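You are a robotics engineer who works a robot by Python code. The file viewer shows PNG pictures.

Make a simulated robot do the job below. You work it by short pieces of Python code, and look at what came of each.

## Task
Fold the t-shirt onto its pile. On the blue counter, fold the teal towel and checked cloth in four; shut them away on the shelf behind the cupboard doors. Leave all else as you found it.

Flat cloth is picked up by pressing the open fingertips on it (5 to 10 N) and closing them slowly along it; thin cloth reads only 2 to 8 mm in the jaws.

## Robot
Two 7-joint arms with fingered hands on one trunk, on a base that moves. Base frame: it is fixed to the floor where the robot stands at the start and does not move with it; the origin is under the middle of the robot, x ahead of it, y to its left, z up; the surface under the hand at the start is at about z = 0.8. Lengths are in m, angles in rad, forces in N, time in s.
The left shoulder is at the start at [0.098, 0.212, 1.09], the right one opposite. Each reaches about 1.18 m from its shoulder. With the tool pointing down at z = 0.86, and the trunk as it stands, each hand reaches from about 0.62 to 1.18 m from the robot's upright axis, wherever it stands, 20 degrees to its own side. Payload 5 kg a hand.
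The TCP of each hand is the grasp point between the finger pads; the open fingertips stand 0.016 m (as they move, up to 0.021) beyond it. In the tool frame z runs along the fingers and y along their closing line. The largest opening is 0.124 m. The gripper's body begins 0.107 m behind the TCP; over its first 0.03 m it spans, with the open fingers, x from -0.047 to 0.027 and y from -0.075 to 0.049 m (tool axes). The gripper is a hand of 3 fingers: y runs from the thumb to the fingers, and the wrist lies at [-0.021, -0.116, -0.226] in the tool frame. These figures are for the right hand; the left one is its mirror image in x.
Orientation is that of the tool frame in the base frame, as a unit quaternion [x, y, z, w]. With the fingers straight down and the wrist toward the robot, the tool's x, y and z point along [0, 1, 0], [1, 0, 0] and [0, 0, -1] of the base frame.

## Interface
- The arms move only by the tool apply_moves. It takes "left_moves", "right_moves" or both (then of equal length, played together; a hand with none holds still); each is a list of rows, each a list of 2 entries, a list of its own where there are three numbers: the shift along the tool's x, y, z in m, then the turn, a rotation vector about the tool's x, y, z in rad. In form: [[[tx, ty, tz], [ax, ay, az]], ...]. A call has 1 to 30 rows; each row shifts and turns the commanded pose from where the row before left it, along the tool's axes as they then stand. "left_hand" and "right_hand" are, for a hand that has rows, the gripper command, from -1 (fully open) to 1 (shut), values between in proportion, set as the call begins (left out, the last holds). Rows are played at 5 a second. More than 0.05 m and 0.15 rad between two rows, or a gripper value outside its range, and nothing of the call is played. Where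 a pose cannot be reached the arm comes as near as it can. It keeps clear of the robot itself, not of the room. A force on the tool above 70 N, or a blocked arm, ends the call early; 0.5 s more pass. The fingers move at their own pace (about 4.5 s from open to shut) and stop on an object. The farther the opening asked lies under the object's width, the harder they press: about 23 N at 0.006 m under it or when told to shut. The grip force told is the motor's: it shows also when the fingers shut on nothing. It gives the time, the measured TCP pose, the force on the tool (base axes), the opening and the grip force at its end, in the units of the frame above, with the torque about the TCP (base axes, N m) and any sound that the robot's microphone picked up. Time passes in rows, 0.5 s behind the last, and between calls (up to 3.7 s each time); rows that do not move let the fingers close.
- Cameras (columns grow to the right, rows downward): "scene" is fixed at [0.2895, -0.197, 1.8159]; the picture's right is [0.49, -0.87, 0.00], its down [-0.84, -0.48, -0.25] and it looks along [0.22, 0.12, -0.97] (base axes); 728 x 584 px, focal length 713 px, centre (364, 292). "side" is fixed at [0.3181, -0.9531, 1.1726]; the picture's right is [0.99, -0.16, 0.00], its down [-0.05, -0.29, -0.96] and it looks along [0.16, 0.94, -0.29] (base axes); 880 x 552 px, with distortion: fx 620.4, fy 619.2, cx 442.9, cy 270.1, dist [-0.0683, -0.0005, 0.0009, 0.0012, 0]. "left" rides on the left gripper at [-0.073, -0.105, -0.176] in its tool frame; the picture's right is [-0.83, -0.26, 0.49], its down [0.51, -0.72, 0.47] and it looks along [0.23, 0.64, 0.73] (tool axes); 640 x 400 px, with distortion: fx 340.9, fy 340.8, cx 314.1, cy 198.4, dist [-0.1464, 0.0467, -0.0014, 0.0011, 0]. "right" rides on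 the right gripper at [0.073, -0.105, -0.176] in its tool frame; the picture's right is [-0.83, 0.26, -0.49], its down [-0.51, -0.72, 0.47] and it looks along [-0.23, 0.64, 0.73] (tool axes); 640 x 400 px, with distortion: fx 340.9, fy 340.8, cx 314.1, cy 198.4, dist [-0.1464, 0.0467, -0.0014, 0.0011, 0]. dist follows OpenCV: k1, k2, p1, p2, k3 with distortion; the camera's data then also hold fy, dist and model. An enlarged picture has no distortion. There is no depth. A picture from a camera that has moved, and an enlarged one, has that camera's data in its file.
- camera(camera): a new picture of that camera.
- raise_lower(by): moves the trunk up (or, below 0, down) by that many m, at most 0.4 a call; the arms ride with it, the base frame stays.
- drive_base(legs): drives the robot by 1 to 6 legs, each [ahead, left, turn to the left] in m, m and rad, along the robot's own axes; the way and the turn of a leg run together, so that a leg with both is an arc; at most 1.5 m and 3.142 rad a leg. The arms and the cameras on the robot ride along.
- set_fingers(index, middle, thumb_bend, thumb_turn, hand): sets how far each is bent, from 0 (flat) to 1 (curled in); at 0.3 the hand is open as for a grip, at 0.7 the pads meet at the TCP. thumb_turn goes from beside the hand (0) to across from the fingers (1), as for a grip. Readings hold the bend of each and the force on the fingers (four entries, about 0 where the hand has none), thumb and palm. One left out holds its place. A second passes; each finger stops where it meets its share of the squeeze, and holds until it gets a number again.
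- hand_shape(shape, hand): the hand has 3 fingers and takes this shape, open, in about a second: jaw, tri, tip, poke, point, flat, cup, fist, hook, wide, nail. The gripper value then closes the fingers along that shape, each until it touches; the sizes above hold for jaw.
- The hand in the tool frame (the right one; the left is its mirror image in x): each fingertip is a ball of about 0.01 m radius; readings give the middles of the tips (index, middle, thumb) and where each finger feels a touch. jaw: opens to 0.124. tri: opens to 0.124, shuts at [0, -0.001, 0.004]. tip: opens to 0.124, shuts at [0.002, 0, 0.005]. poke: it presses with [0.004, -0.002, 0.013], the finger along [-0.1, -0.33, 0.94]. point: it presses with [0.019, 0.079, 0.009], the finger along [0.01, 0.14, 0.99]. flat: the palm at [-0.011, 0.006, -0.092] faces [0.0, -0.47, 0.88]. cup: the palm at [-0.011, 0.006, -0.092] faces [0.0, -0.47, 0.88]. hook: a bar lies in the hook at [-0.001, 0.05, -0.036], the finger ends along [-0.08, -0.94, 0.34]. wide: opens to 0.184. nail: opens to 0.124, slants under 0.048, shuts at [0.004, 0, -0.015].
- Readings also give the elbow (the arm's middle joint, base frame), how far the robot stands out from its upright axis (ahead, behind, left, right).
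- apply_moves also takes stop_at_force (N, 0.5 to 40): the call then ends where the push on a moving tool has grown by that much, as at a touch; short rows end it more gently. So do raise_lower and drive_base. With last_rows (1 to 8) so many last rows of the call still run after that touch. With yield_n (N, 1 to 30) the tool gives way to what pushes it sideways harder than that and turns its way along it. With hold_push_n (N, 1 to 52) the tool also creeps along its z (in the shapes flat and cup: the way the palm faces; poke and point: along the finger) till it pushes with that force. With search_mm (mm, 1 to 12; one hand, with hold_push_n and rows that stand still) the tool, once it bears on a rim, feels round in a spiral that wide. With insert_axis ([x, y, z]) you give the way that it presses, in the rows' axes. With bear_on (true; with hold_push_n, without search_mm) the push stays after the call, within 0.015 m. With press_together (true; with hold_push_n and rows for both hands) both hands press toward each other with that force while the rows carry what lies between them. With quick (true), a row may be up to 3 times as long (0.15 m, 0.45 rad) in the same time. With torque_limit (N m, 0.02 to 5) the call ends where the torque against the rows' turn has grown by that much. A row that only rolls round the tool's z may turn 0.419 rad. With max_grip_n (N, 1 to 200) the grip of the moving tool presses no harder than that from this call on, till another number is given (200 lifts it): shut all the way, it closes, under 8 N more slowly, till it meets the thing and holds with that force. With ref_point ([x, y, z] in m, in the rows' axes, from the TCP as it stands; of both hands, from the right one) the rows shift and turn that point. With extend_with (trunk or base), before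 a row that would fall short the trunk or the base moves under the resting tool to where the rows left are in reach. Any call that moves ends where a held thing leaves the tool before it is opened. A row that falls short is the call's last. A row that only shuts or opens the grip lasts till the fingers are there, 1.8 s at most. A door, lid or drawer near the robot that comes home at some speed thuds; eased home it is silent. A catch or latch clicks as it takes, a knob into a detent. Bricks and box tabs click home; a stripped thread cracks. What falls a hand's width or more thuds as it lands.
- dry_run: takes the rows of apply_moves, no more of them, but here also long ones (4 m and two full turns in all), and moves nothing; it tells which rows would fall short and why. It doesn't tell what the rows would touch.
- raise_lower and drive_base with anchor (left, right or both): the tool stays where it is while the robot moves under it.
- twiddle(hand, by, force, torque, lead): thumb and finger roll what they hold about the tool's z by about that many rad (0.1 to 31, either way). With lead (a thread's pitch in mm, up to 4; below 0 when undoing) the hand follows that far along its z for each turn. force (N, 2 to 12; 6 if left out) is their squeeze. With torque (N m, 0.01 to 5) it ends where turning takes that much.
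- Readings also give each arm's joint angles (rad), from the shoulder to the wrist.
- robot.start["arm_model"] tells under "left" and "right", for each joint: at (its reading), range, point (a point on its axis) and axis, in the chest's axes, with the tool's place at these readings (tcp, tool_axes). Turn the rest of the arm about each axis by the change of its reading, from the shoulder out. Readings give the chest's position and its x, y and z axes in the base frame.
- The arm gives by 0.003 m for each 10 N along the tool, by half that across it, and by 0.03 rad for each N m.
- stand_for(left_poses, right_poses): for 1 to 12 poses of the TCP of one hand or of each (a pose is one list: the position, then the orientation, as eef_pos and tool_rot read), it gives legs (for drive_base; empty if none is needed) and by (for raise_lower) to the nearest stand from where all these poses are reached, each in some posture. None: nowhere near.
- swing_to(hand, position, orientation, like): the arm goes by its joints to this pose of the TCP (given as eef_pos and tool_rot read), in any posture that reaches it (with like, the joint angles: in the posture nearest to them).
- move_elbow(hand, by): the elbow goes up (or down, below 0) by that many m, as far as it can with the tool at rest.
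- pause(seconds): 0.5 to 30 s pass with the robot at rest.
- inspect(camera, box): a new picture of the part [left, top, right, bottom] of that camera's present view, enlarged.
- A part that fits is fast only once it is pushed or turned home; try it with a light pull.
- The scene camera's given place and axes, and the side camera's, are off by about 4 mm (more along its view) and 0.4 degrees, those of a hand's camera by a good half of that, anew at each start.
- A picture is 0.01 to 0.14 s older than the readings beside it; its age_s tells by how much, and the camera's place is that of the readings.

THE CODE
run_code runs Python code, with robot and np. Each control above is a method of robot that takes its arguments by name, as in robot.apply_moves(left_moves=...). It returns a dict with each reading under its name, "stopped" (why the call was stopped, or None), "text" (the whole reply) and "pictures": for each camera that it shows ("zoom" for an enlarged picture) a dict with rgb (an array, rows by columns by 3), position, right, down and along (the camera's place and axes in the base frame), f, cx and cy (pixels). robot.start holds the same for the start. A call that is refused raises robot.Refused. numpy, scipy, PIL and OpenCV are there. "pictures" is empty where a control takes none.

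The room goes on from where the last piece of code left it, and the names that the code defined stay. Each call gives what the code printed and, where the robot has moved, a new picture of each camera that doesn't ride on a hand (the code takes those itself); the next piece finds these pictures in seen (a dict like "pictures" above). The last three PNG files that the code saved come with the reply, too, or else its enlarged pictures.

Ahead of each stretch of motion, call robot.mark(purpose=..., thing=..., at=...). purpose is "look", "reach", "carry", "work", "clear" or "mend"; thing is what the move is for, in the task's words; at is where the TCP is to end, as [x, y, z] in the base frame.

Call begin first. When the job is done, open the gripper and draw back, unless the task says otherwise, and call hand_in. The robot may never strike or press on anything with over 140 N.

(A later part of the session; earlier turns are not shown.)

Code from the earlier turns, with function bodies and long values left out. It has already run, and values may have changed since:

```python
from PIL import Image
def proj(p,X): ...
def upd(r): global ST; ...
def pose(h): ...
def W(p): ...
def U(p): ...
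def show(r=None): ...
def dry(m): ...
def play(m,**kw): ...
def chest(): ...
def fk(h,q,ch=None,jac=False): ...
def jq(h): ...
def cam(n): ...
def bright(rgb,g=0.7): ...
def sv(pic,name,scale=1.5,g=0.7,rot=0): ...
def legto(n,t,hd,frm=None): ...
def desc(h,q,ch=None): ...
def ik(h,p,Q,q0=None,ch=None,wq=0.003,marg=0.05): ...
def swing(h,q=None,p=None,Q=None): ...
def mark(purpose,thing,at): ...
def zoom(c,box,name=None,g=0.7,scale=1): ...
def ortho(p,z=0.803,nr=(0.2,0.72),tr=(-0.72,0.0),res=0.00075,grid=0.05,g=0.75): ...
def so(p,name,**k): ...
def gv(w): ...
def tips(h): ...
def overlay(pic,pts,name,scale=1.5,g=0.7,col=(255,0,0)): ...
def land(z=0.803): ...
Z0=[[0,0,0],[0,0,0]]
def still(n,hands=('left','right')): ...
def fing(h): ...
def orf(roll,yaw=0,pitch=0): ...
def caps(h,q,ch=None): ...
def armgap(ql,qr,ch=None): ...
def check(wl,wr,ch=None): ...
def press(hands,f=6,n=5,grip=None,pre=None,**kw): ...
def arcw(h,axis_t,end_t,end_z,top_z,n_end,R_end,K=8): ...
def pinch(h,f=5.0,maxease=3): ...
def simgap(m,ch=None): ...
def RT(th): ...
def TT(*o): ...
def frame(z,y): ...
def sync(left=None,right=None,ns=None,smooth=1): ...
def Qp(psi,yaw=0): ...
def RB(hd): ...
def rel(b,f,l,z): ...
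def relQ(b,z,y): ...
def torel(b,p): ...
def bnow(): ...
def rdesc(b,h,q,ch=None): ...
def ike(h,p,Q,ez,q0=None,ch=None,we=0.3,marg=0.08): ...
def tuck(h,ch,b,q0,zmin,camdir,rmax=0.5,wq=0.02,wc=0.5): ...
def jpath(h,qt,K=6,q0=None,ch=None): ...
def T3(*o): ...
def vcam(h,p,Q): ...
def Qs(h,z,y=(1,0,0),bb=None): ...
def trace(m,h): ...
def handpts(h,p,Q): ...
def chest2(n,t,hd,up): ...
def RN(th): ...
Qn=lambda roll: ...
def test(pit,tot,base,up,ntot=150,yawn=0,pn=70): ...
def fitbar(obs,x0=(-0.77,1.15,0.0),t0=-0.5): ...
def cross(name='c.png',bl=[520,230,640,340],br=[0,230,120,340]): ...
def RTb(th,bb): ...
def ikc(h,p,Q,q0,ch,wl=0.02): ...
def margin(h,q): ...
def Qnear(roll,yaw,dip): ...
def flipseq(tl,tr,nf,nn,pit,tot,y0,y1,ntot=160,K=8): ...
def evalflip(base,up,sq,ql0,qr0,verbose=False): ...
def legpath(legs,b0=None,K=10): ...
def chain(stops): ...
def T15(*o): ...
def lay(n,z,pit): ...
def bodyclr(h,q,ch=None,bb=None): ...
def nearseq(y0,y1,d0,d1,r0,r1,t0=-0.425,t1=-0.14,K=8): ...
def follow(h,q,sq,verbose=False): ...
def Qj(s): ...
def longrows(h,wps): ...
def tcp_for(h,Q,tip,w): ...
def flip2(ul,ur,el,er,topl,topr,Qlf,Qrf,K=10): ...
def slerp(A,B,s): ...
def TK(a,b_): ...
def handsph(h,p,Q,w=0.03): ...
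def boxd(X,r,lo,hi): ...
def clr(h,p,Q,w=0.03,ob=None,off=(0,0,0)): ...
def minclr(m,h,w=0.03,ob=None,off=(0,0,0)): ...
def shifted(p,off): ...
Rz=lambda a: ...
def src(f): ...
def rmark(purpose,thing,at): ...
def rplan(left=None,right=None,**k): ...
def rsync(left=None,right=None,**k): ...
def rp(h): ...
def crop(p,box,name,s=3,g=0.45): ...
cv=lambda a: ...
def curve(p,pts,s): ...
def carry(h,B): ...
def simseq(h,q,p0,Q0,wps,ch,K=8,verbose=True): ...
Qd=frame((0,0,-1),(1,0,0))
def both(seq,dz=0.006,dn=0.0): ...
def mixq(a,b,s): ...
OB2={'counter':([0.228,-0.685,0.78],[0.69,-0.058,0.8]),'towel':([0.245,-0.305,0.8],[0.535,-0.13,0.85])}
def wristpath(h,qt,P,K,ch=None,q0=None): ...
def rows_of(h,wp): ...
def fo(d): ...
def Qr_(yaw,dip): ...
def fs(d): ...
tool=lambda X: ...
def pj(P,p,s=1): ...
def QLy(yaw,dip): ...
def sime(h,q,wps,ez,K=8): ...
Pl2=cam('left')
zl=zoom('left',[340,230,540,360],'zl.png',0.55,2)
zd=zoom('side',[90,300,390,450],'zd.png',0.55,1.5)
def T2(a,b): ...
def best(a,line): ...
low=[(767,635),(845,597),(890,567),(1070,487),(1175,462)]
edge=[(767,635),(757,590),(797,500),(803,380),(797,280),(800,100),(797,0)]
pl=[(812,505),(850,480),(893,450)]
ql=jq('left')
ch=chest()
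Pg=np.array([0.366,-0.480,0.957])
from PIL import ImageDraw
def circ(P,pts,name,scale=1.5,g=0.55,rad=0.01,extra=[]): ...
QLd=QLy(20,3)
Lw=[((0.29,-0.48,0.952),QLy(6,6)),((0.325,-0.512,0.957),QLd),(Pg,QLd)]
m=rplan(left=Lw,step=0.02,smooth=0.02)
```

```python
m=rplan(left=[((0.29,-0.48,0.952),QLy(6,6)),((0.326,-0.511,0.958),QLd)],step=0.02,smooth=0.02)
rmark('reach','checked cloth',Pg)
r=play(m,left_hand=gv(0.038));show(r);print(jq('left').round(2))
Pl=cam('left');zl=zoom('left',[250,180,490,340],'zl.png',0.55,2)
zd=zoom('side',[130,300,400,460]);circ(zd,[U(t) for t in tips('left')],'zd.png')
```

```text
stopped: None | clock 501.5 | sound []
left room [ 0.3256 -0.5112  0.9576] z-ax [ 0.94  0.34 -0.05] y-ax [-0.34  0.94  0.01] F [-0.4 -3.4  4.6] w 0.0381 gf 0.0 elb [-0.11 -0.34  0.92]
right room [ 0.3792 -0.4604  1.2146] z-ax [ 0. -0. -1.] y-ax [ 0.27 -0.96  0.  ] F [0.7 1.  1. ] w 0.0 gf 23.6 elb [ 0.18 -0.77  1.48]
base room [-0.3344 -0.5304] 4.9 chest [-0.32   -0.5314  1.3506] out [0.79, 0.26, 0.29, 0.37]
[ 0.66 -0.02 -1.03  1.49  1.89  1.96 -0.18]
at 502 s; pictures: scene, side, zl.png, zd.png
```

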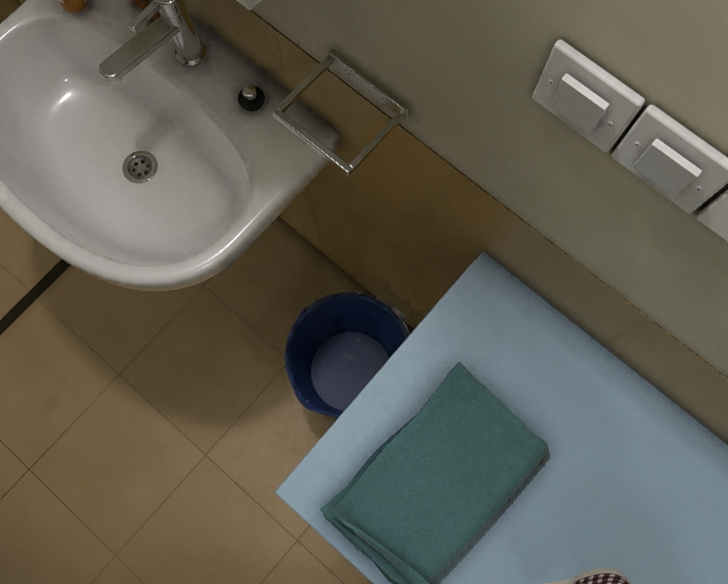

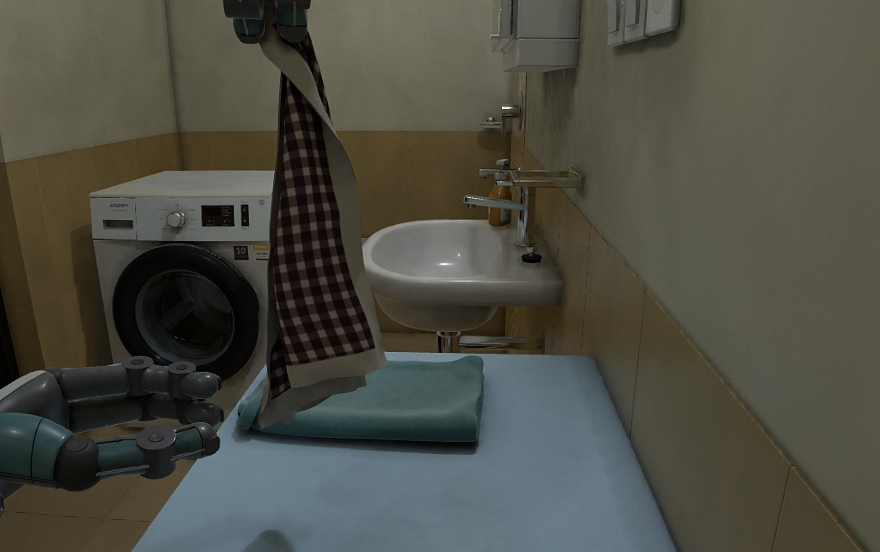

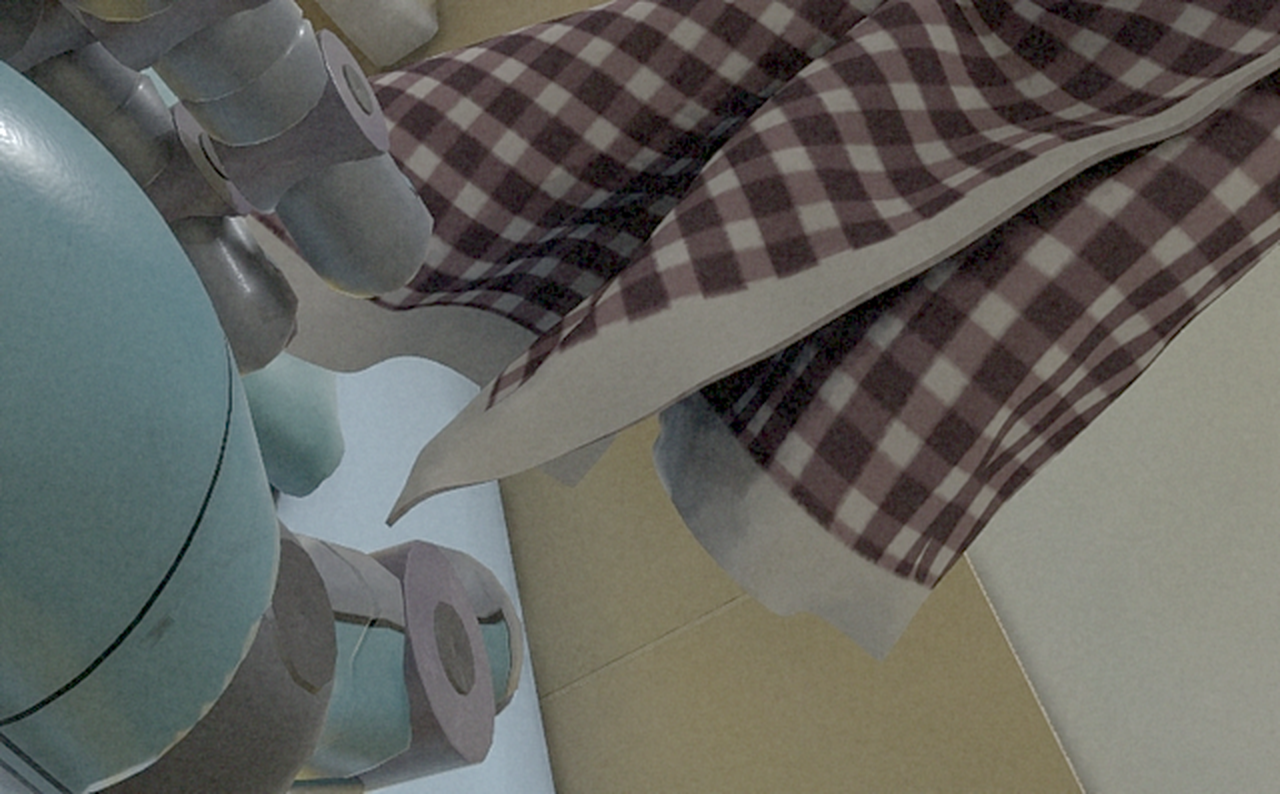

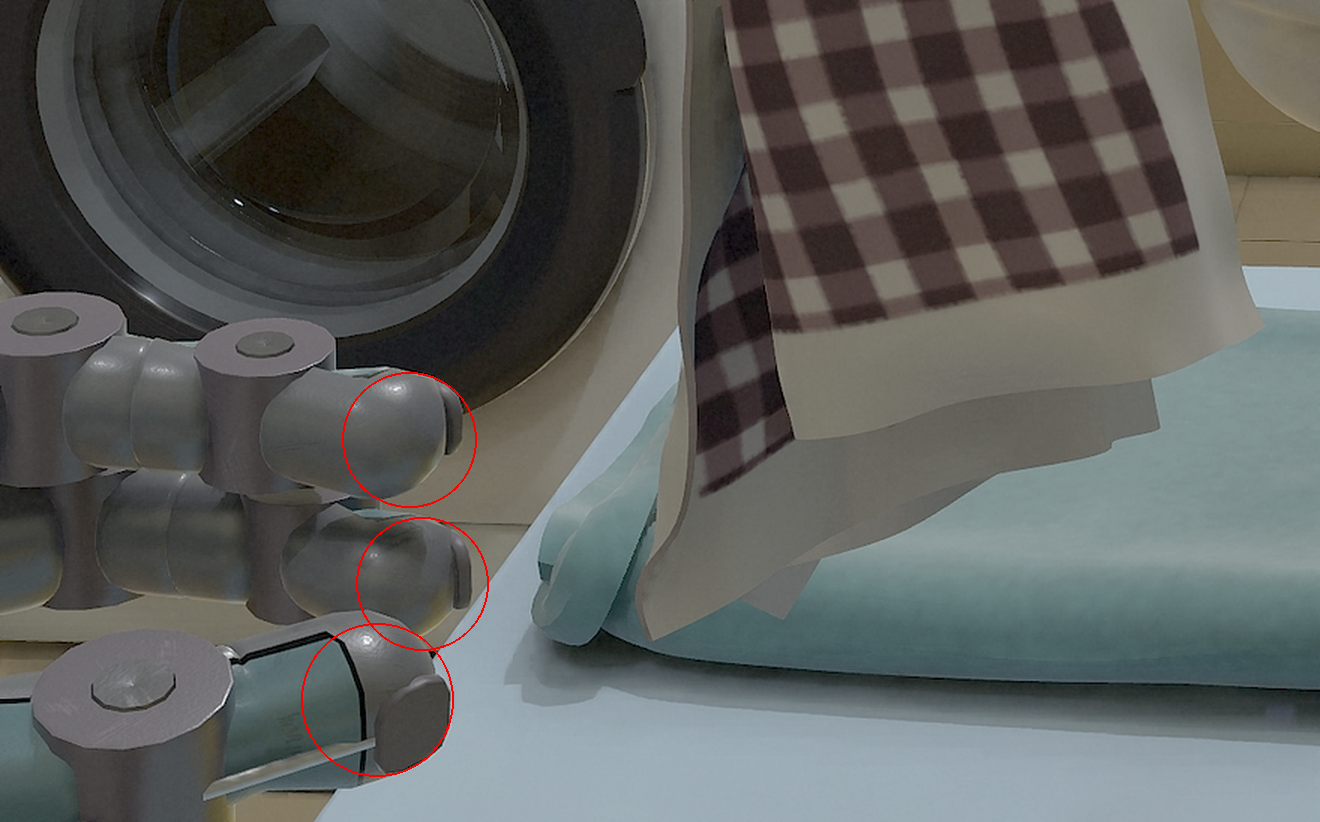

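```python
def T2(a,b,db=(18,10)): 
    x,e=TT((zl,a[0]/2,a[1]/2),(zd,(b[0]+db[0])/1.5,(b[1]+db[1])/1.5));return x.round(4),e
print('D tip',T2((388,524),(652,641)))
print('D pattern',T2((487,409),(701,495)))
edge=[(652,641),(637,590),(685,520),(693,400),(680,300),(686,100),(685,0)]
for a in ((500,478),(615,432),(740,368),(900,282),(1050,190)): print('long hem',a,best(a,edge))
print('A fold',T2((790,612),(795,440)),T2((880,660),(795,440)),T2((880,660),(1262,328)))
```

```text
D tip (array([ 0.3618, -0.494 ,  0.9404]), [0.0026, 0.0026])
D pattern (array([ 0.3657, -0.4789,  0.9579]), [0.0042, 0.0042])
long hem (500, 478) ((array([ 0.3674, -0.4901,  0.9604]), [0.0002, 0.0002]), np.float64(2.25))
long hem (615, 432) ((array([ 0.3696, -0.4913,  0.9801]), [0.0, 0.0]), np.float64(3.3))
long hem (740, 368) ((array([ 0.3705, -0.4914,  1.0019]), [0.0002, 0.0002]), np.float64(4.35))
long hem (900, 282) ((array([ 0.3727, -0.49  ,  1.028 ]), [0.0, 0.0]), np.float64(5.45))
long hem (1050, 190) ((array([ 0.3725, -0.4931,  1.0452]), [0.0078, 0.0078]), np.float64(6.0))
A fold (array([ 0.3925, -0.5181,  0.9872]), [0.0032, 0.0032]) (array([ 0.3961, -0.5296,  0.9947]), [0.0045, 0.0045]) (array([ 0.4521, -0.4868,  0.9862]), [0.0001, 0.0001])
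at 502 s; pictures: none, as the robot has not moved
```

```python
print('tip',TT((Pl2,811/2,688/2),(zl,388/2,524/2)))
print('pat',TT((Pl2,828/2,633/2),(zl,487/2,409/2)))
print('all',TT((Pl2,828/2,633/2),(zl,487/2,409/2),(zd,719/1.5,505/1.5)))
Pg=np.array([0.367,-0.478,0.958])
p,Q=pose('left');rel_=[U(t)-U(p) for t in tips('left')]
circ(zl,[Pg+x for x in rel_],'zl.png',2,extra=[Pg])
circ(zd,[Pg+x for x in rel_],'zd.png',1.5,extra=[Pg])
print([ (Pg+x).round(3) for x in rel_])
```

```text
tip (array([ 0.3606, -0.4942,  0.9456]), [0.002, 0.002])
pat (array([ 0.3643, -0.4781,  0.9627]), [0.0006, 0.0006])
all (array([ 0.3662, -0.4788,  0.9596]), [0.0032, 0.0029, 0.0057])
[array([ 0.363, -0.45 ,  0.966]), array([ 0.362, -0.45 ,  0.942]), array([ 0.38 , -0.506,  0.957])]
at 502 s; pictures: zl.png, zd.png
```

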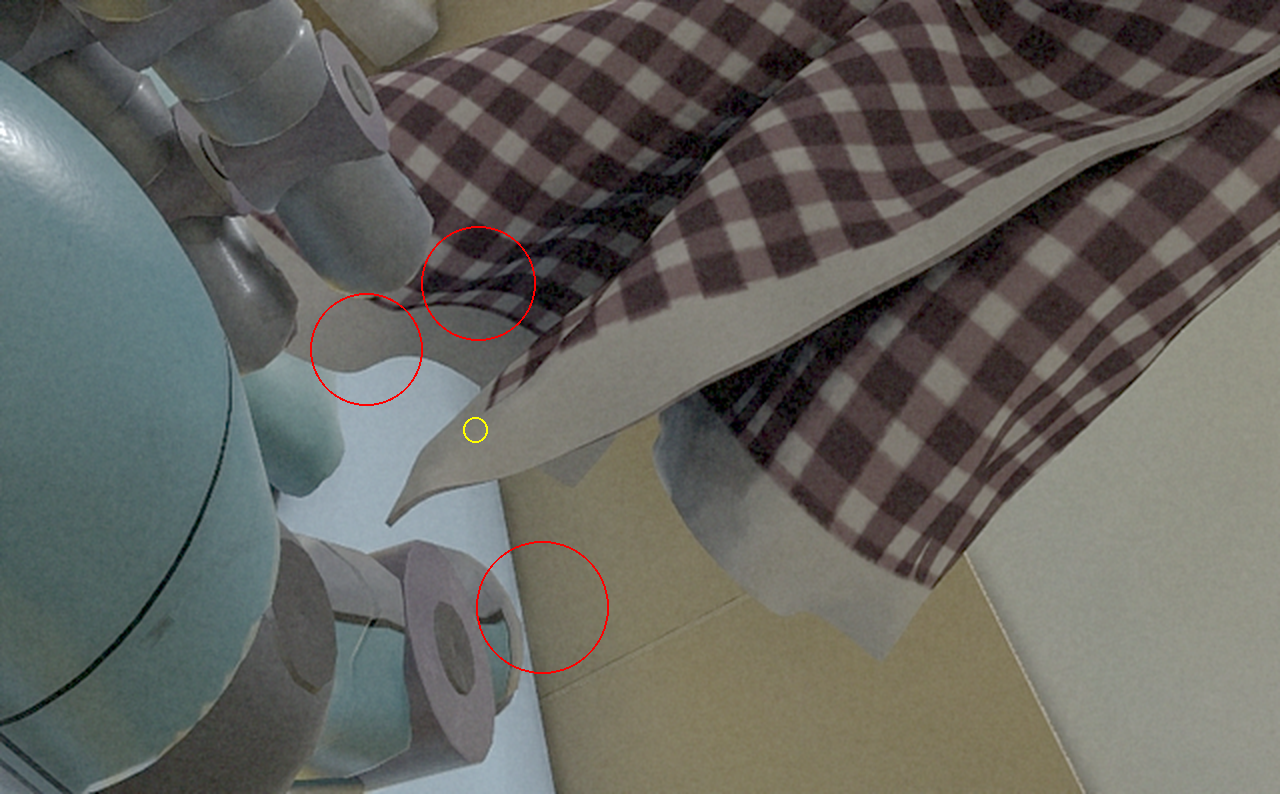

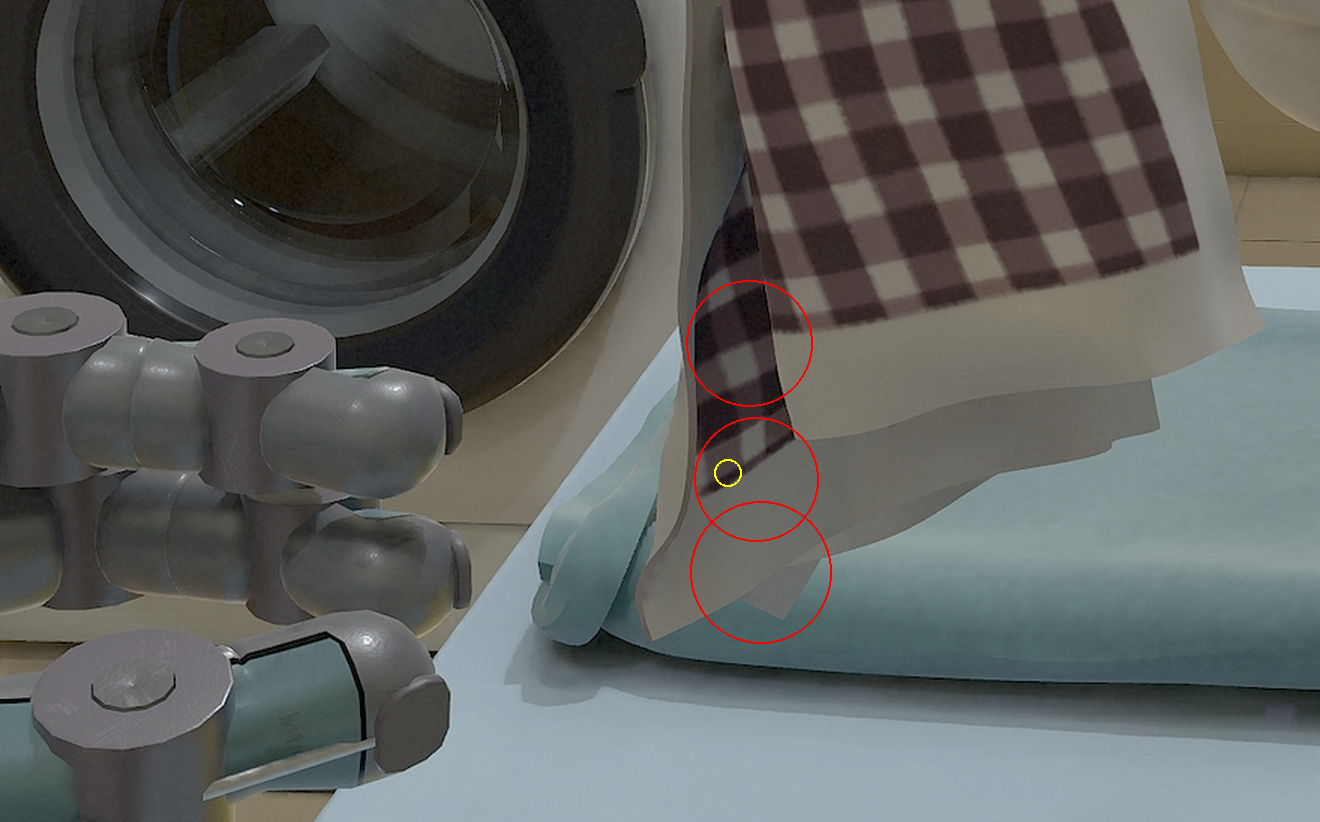

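```python
Pg=np.array([0.371,-0.476,0.963])
m=rplan(left=[((0.355,-0.493,0.961),QLd),(Pg,QLy(23,3))],step=0.012,smooth=0.01)
rmark('reach','checked cloth',Pg)
r=play(m);show(r)
Pl=cam('left');zl=zoom('left',[250,180,490,340],'zl.png',0.55,2)
zd=zoom('side',[130,300,400,460]);circ(zd,[U(t) for t in tips('left')],'zd.png')
```

```text
stopped: None | clock 504.4 | sound []
left room [ 0.3709 -0.4755  0.9635] z-ax [ 0.92  0.39 -0.05] y-ax [-0.39  0.92 -0.  ] F [-0.2 -3.5  4.9] w 0.0381 gf 0.0 elb [-0.08 -0.34  0.93]
right room [ 0.379  -0.4602  1.2152] z-ax [ 0. -0. -1.] y-ax [ 0.27 -0.96  0.  ] F [1.1 1.  1. ] w 0.0 gf 22.9 elb [ 0.18 -0.77  1.48]
base room [-0.3344 -0.5304] 4.9 chest [-0.3203 -0.5311  1.3509] out [0.79, 0.26, 0.29, 0.37]
at 505 s; pictures: scene, side, zl.png, zd.png
```

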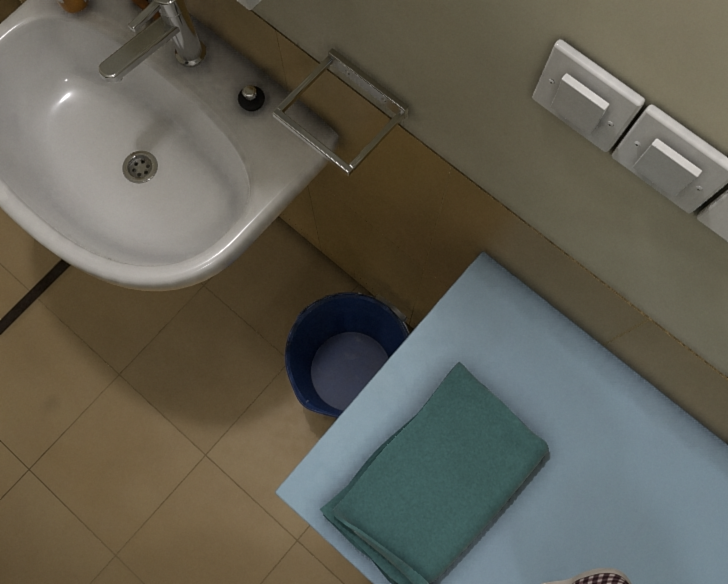

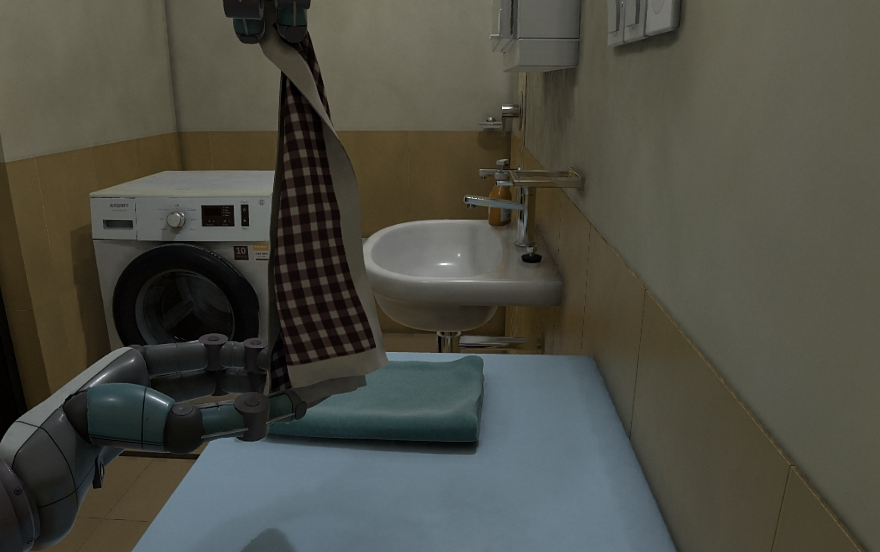

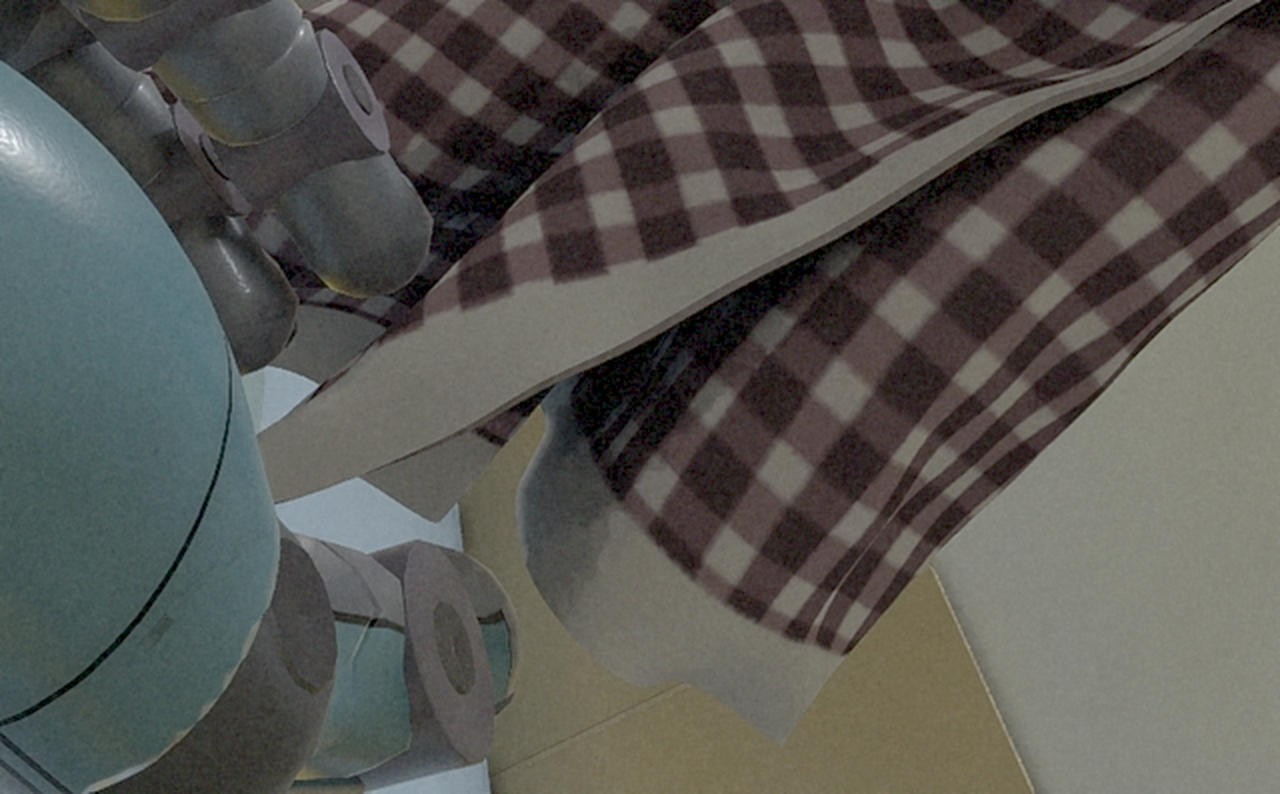

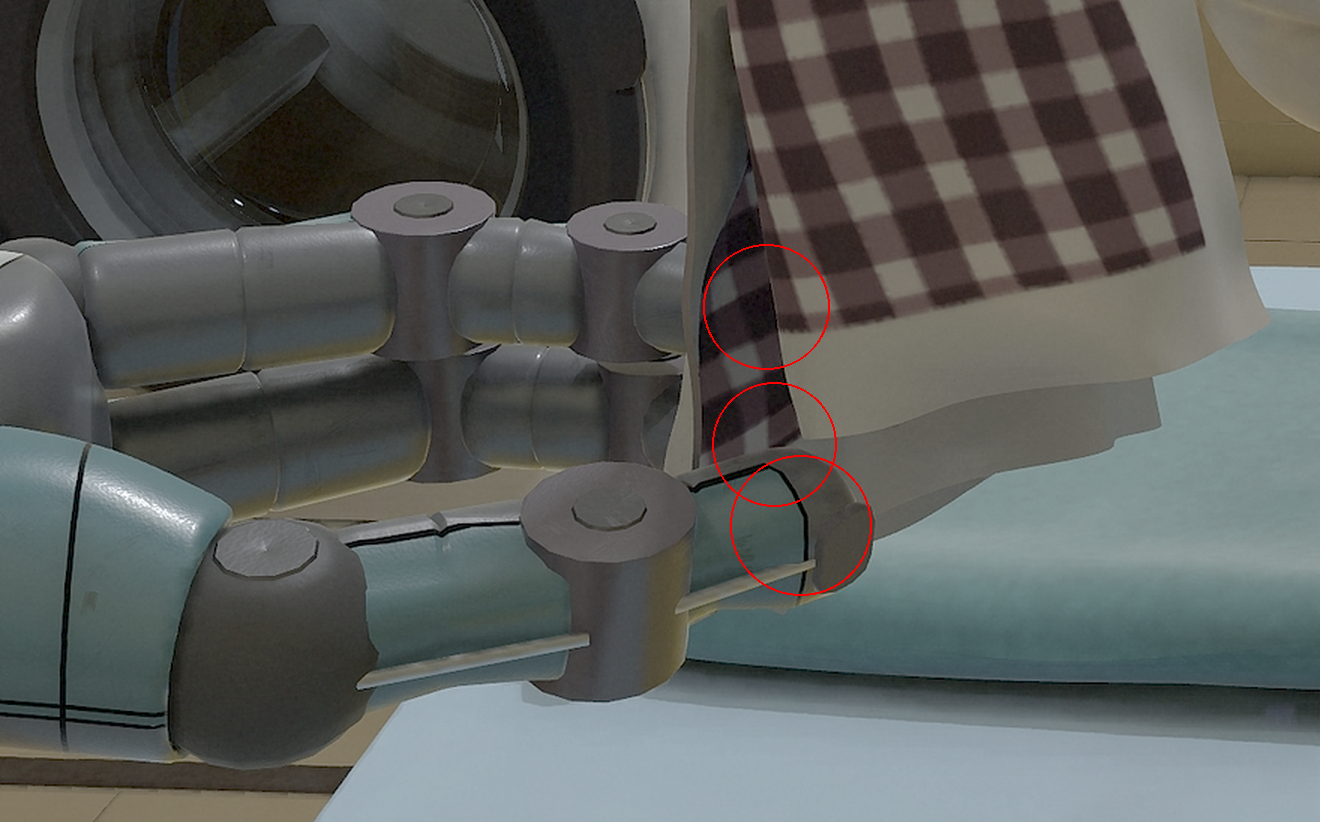

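```python
r=upd(robot.apply_moves(left_moves=[Z0]*5,left_hand=1.0));show(r)
Pl=cam('left');zl=zoom('left',[250,180,490,340],'zl.png',0.55,2)
zd=zoom('side',[130,300,400,460],'zd.png',0.55,1.5)
```

```text
stopped: None | clock 508.8 | sound []
left room [ 0.3711 -0.4757  0.9638] z-ax [ 0.92  0.39 -0.05] y-ax [-0.39  0.92 -0.  ] F [-0.  -3.5  4.7] w 0.0 gf 23.3 elb [-0.08 -0.34  0.93]
right room [ 0.3793 -0.4603  1.2152] z-ax [ 0. -0. -1.] y-ax [ 0.27 -0.96  0.  ] F [1.1 1.1 1. ] w 0.0 gf 23.3 elb [ 0.18 -0.77  1.48]
base room [-0.3344 -0.5304] 4.9 chest [-0.3201 -0.531   1.3509] out [0.79, 0.26, 0.29, 0.37]
at 509 s; pictures: scene, side, zl.png, zd.png
```

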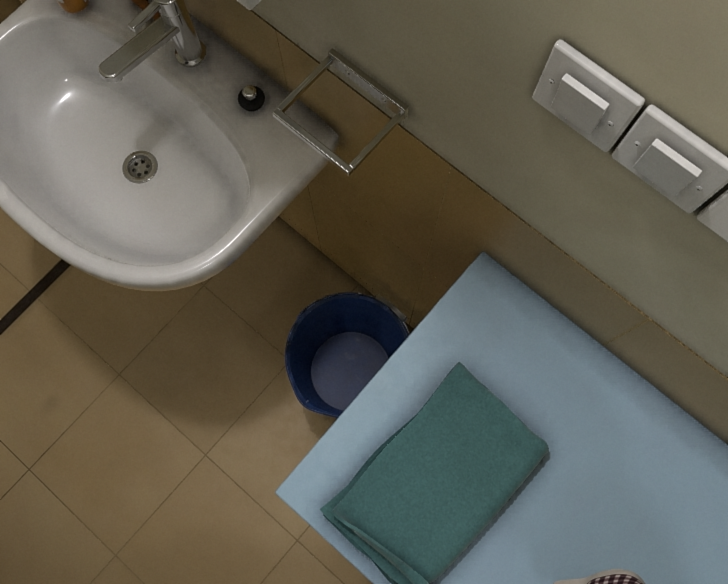

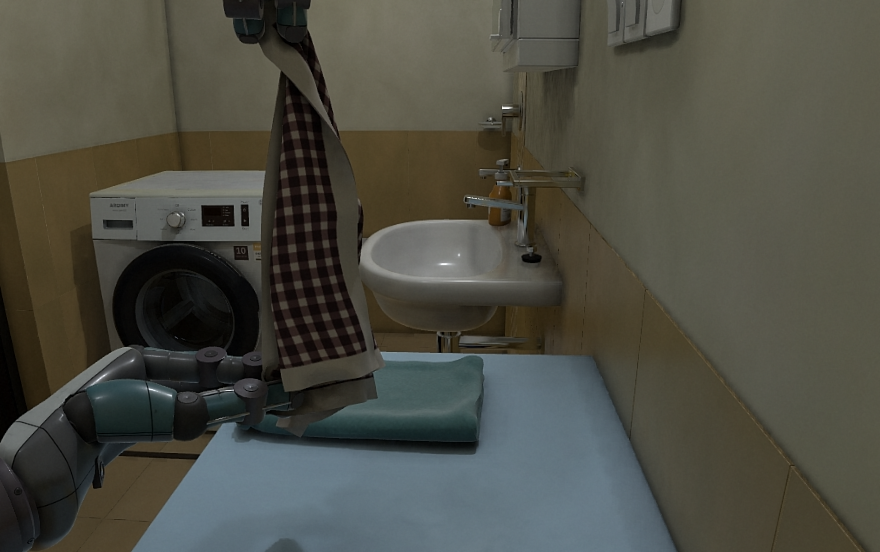

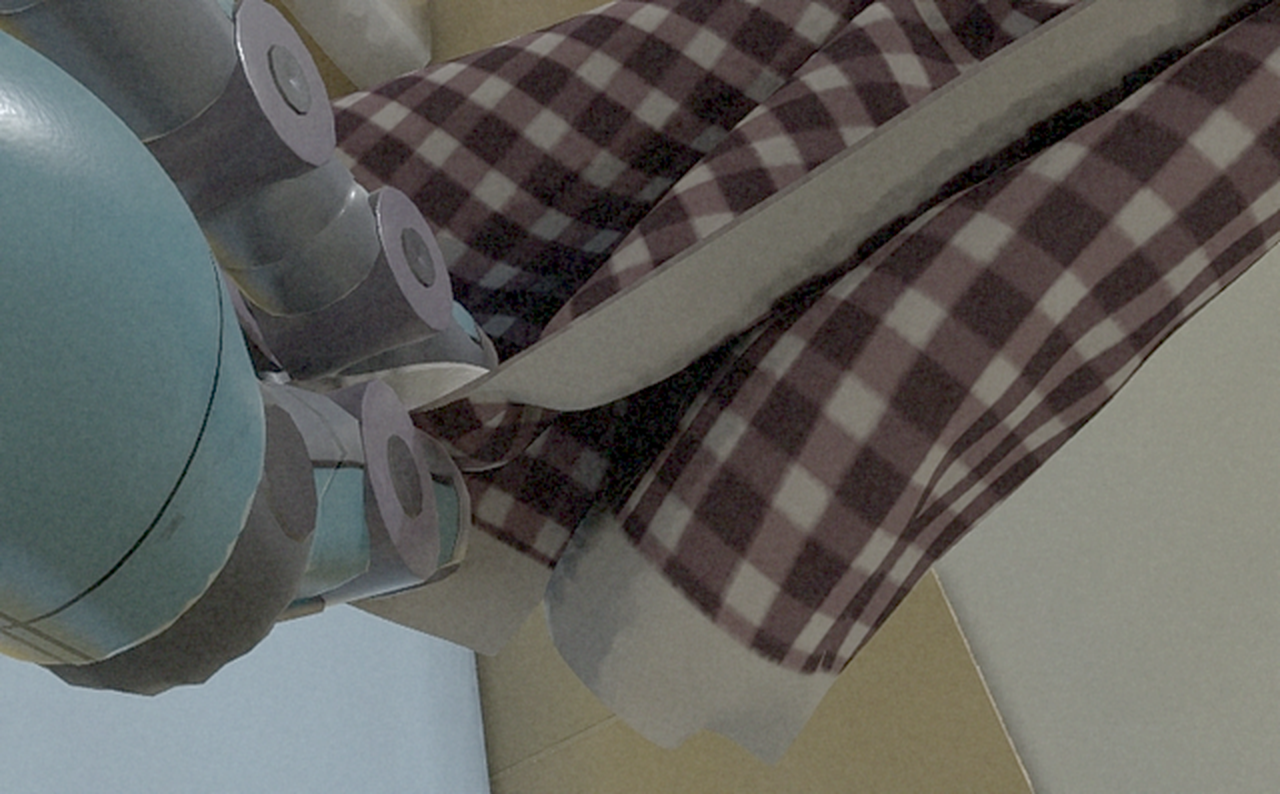

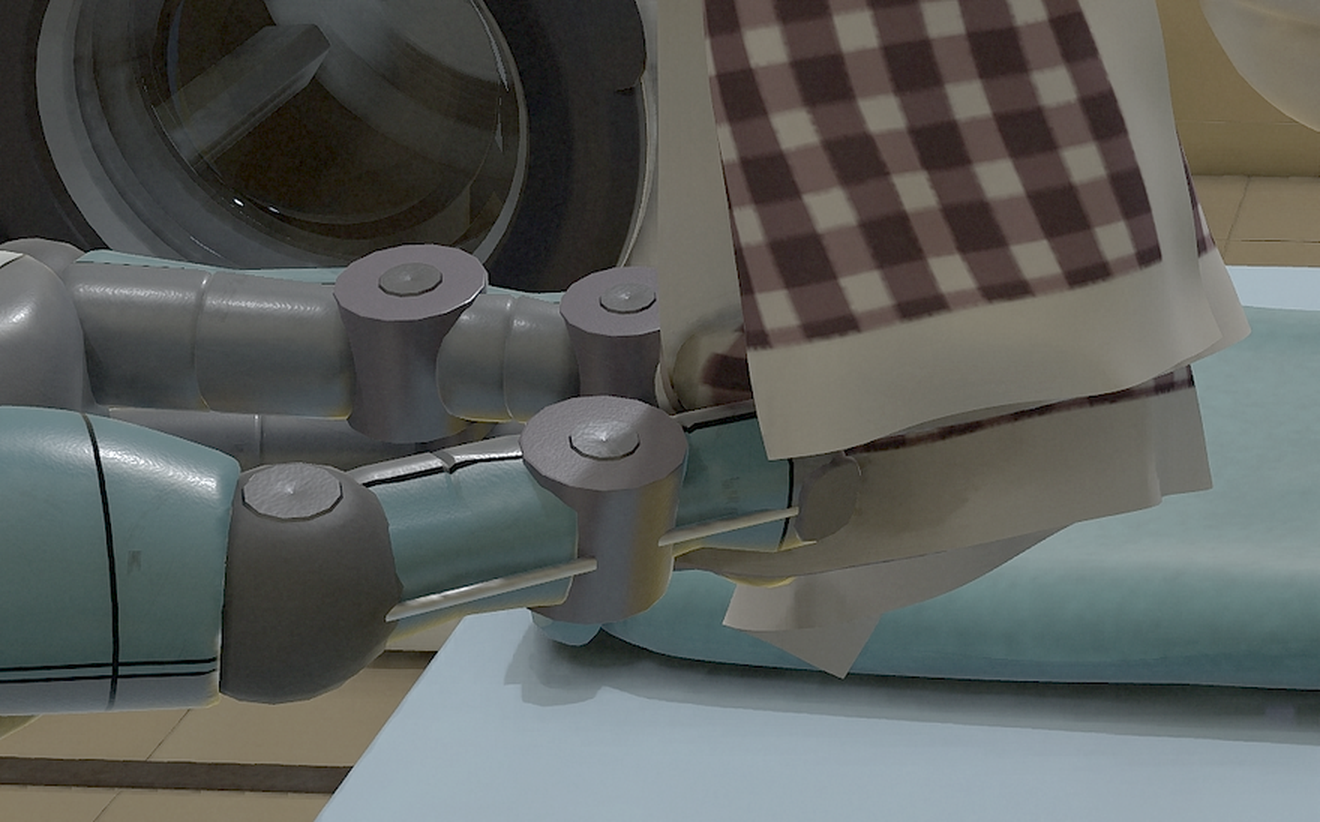

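```python
ch=chest();ql=jq('left');qr=jq('right');print(ql.round(2),qr.round(2))
PLe=np.array((0.205,-0.425,1.045));PRe=np.array((0.205,-0.68,1.051))
qt,e=ike('left',W(PLe),Qd,1.12,np.array([0.89,0.65,-0.89,2.33,0.42,-1.73,1.02]),ch);print(qt.round(2),e)
K=30
wp=wristpath('left',qt,[(0.335,-0.445,0.985),(0.275,-0.425,1.025),PLe],K,ch)
for i,(p,Q,q,pts) in enumerate(wp):
    if i%3==2: print(i,U(p).round(3),'z',U(Q.apply([0,0,1])).round(2),'y',U(Q.apply([0,1,0])).round(2),'-x',U(Q.apply([-1,0,0])).round(2),q.round(2),'elb',U(pts[3]).round(2),'wr',U(pts[5]).round(2))
rows=rows_of('left',wp);print(max(np.linalg.norm(x[1]) for x in rows),max(np.linalg.norm(x[0]) for x in rows))
```

```text
[ 0.72 -0.02 -0.96  1.42  1.93  1.93 -0.16] [ 2.12  0.22 -1.78  1.48  1.52 -2.01  2.55]
[ 1.15  0.7  -1.04  2.35  0.6  -1.74  1.17] 1.276532672034451e-06
2 [ 0.36  -0.466  0.97 ] z [0.99 0.04 0.15] y [-0.05  1.    0.03] -x [-0.15 -0.03  0.99] [ 0.59  0.16 -0.97  1.6   1.8   1.56 -0.02] elb [-0.15 -0.26  0.9 ] wr [ 0.15 -0.59  0.91]
5 [ 0.349 -0.457  0.977] z [ 0.91 -0.34  0.24] y [0.3  0.93 0.22] -x [-0.29 -0.13  0.95] [ 0.54  0.37 -0.98  1.7   1.66  1.19  0.11] elb [-0.18 -0.16  0.91] wr [ 0.12 -0.48  0.88]
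8 [ 0.339 -0.448  0.983] z [ 0.72 -0.68  0.13] y [0.58 0.69 0.44] -x [-0.38 -0.24  0.89] [ 0.58  0.6  -0.99  1.77  1.53  0.83  0.24] elb [-0.19 -0.06  0.96] wr [ 0.12 -0.37  0.88]
11 [ 0.323 -0.441  0.993] z [ 0.48 -0.87 -0.12] y [0.76 0.35 0.55] -x [-0.43 -0.36  0.83] [ 0.66  0.79 -0.99  1.85  1.4   0.46  0.38] elb [-0.19  0.01  1.03] wr [ 0.14 -0.28  0.94]
14 [ 0.305 -0.435  1.005] z [ 0.27 -0.87 -0.41] y [0.85 0.02 0.52] -x [-0.45 -0.49  0.75] [ 0.78  0.92 -1.    1.94  1.26  0.09  0.51] elb [-0.18  0.06  1.08] wr [ 0.15 -0.23  1.02]
17 [ 0.287 -0.429  1.017] z [ 0.13 -0.74 -0.66] y [ 0.89 -0.21  0.41] -x [-0.44 -0.64  0.63] [ 0.91  0.98 -1.01  2.03  1.13 -0.27  0.64] elb [-0.16  0.08  1.13] wr [ 0.16 -0.22  1.1 ]
20 [ 0.268 -0.425  1.027] z [ 0.05 -0.55 -0.84] y [ 0.92 -0.31  0.25] -x [-0.4  -0.78  0.49] [ 1.03  0.98 -1.02  2.12  1.   -0.64  0.77] elb [-0.14  0.08  1.15] wr [ 0.16 -0.25  1.18]
23 [ 0.247 -0.425  1.033] z [ 0.01 -0.34 -0.94] y [ 0.95 -0.29  0.12] -x [-0.32 -0.89  0.32] [ 1.1   0.92 -1.02  2.21  0.86 -1.01  0.91] elb [-0.11  0.07  1.15] wr [ 0.14 -0.3   1.22]
26 [ 0.226 -0.425  1.039] z [ 0.01 -0.15 -0.99] y [ 0.98 -0.19  0.03] -x [-0.19 -0.97  0.14] [ 1.14  0.83 -1.03  2.29  0.73 -1.38  1.04] elb [-0.07  0.04  1.14] wr [ 0.12 -0.35  1.26]
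29 [ 0.205 -0.425  1.045] z [ 0. -0. -1.] y [ 1. -0.  0.] -x [-0. -1.  0.] [ 1.15  0.7  -1.04  2.35  0.6  -1.74  1.17] elb [-0.03 -0.01  1.12] wr [ 0.09 -0.4   1.27]
0.1457171210628174 0.007483314773625603
at 509 s; pictures: none, as the robot has not moved
```

```python
S1=rp('right');PR=np.array([S1,(0.35,-0.505,1.205),(0.285,-0.60,1.15),PRe])
from scipy.interpolate import CubicSpline
cs=CubicSpline(np.linspace(0,1,4),PR,bc_type='natural')
ss=np.linspace(0,1,K+1)[1:]
Qr0=pose('right')[1]
wr_=[(W(cs(u)),mixq(Qr0,Qd,u)) for u in ss]
m={'left_moves':rows_of('left',wp),'right_moves':rows_of('right',wr_)}
print([round(float(np.linalg.norm(a[0]-b[0])),3) for a,b in zip(wp,wr_)])
r=dry(m);print(simgap(m)[:2],minclr(m,'left',0.0,OB2))
```

```text
[0.25, 0.247, 0.245, 0.243, 0.24, 0.238, 0.235, 0.233, 0.231, 0.229, 0.225, 0.221, 0.218, 0.215, 0.213, 0.212, 0.212, 0.212, 0.213, 0.215, 0.217, 0.219, 0.222, 0.225, 0.228, 0.232, 0.237, 0.242, 0.248, 0.255]
every row is in reach
left fingertips at the last pose, as now bent (base frame): [[0.118, -0.467, 1.04], [0.12, -0.442, 1.041], [0.106, -0.454, 1.041]]
right fingertips at the last pose, as now bent (base frame): [[0.072, -0.698, 1.045], [0.065, -0.723, 1.045], [0.058, -0.705, 1.046]]
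((np.float64(0.152), 'fing', 'fing'), 15) {'counter': 0.076, 'towel': 0.068}
at 509 s; pictures: scene, side
```

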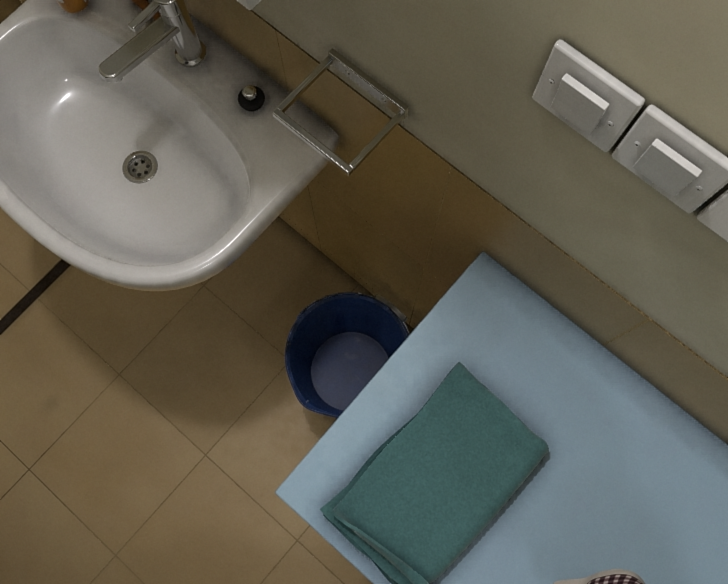

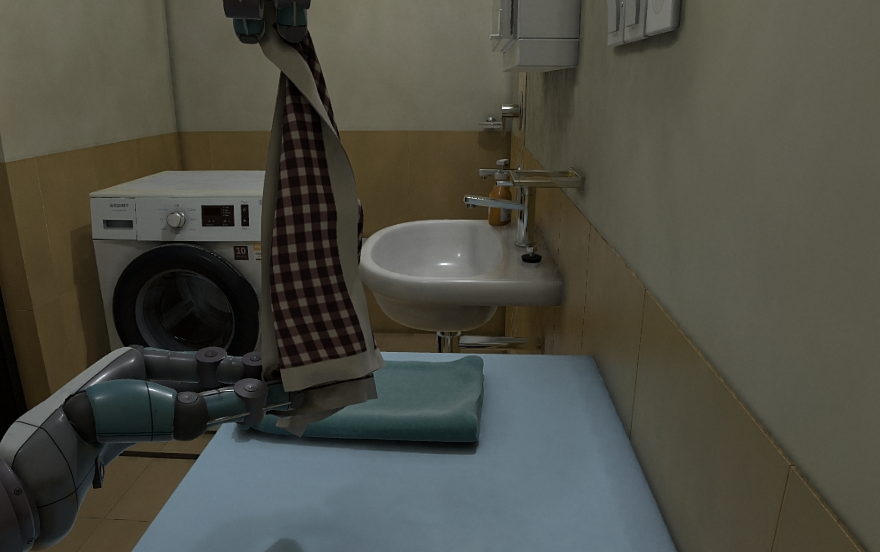

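```python
rmark('work','checked cloth',PLe)
r=play(m);show(r);print(jq('left').round(2),jq('right').round(2))
Pl=cam('left');Pr=cam('right');sv(Pl,'l.png',2);sv(Pr,'r.png',2)
```

```text
stopped: None | clock 516.5 | sound []
left room [ 0.2053 -0.4245  1.0451] z-ax [ 0. -0. -1.] y-ax [ 1. -0.  0.] F [-0.4 -0.1 -0.8] w 0.0 gf 23.4 elb [-0.03 -0.    1.12]
right room [ 0.2052 -0.6799  1.0505] z-ax [-0.  0. -1.] y-ax [ 1. -0. -0.] F [0.9 1.5 0.8] w 0.0 gf 22.9 elb [ 0.01 -1.12  1.4 ]
base room [-0.3344 -0.5305] 4.9 chest [-0.3197 -0.5307  1.3506] out [0.6, 0.26, 0.59, 0.7]
[ 1.16  0.71 -1.05  2.35  0.61 -1.73  1.18] [ 2.09  1.07 -2.07  2.45  0.77 -1.29  1.65]
at 517 s; pictures: scene, side, l.png, r.png
```

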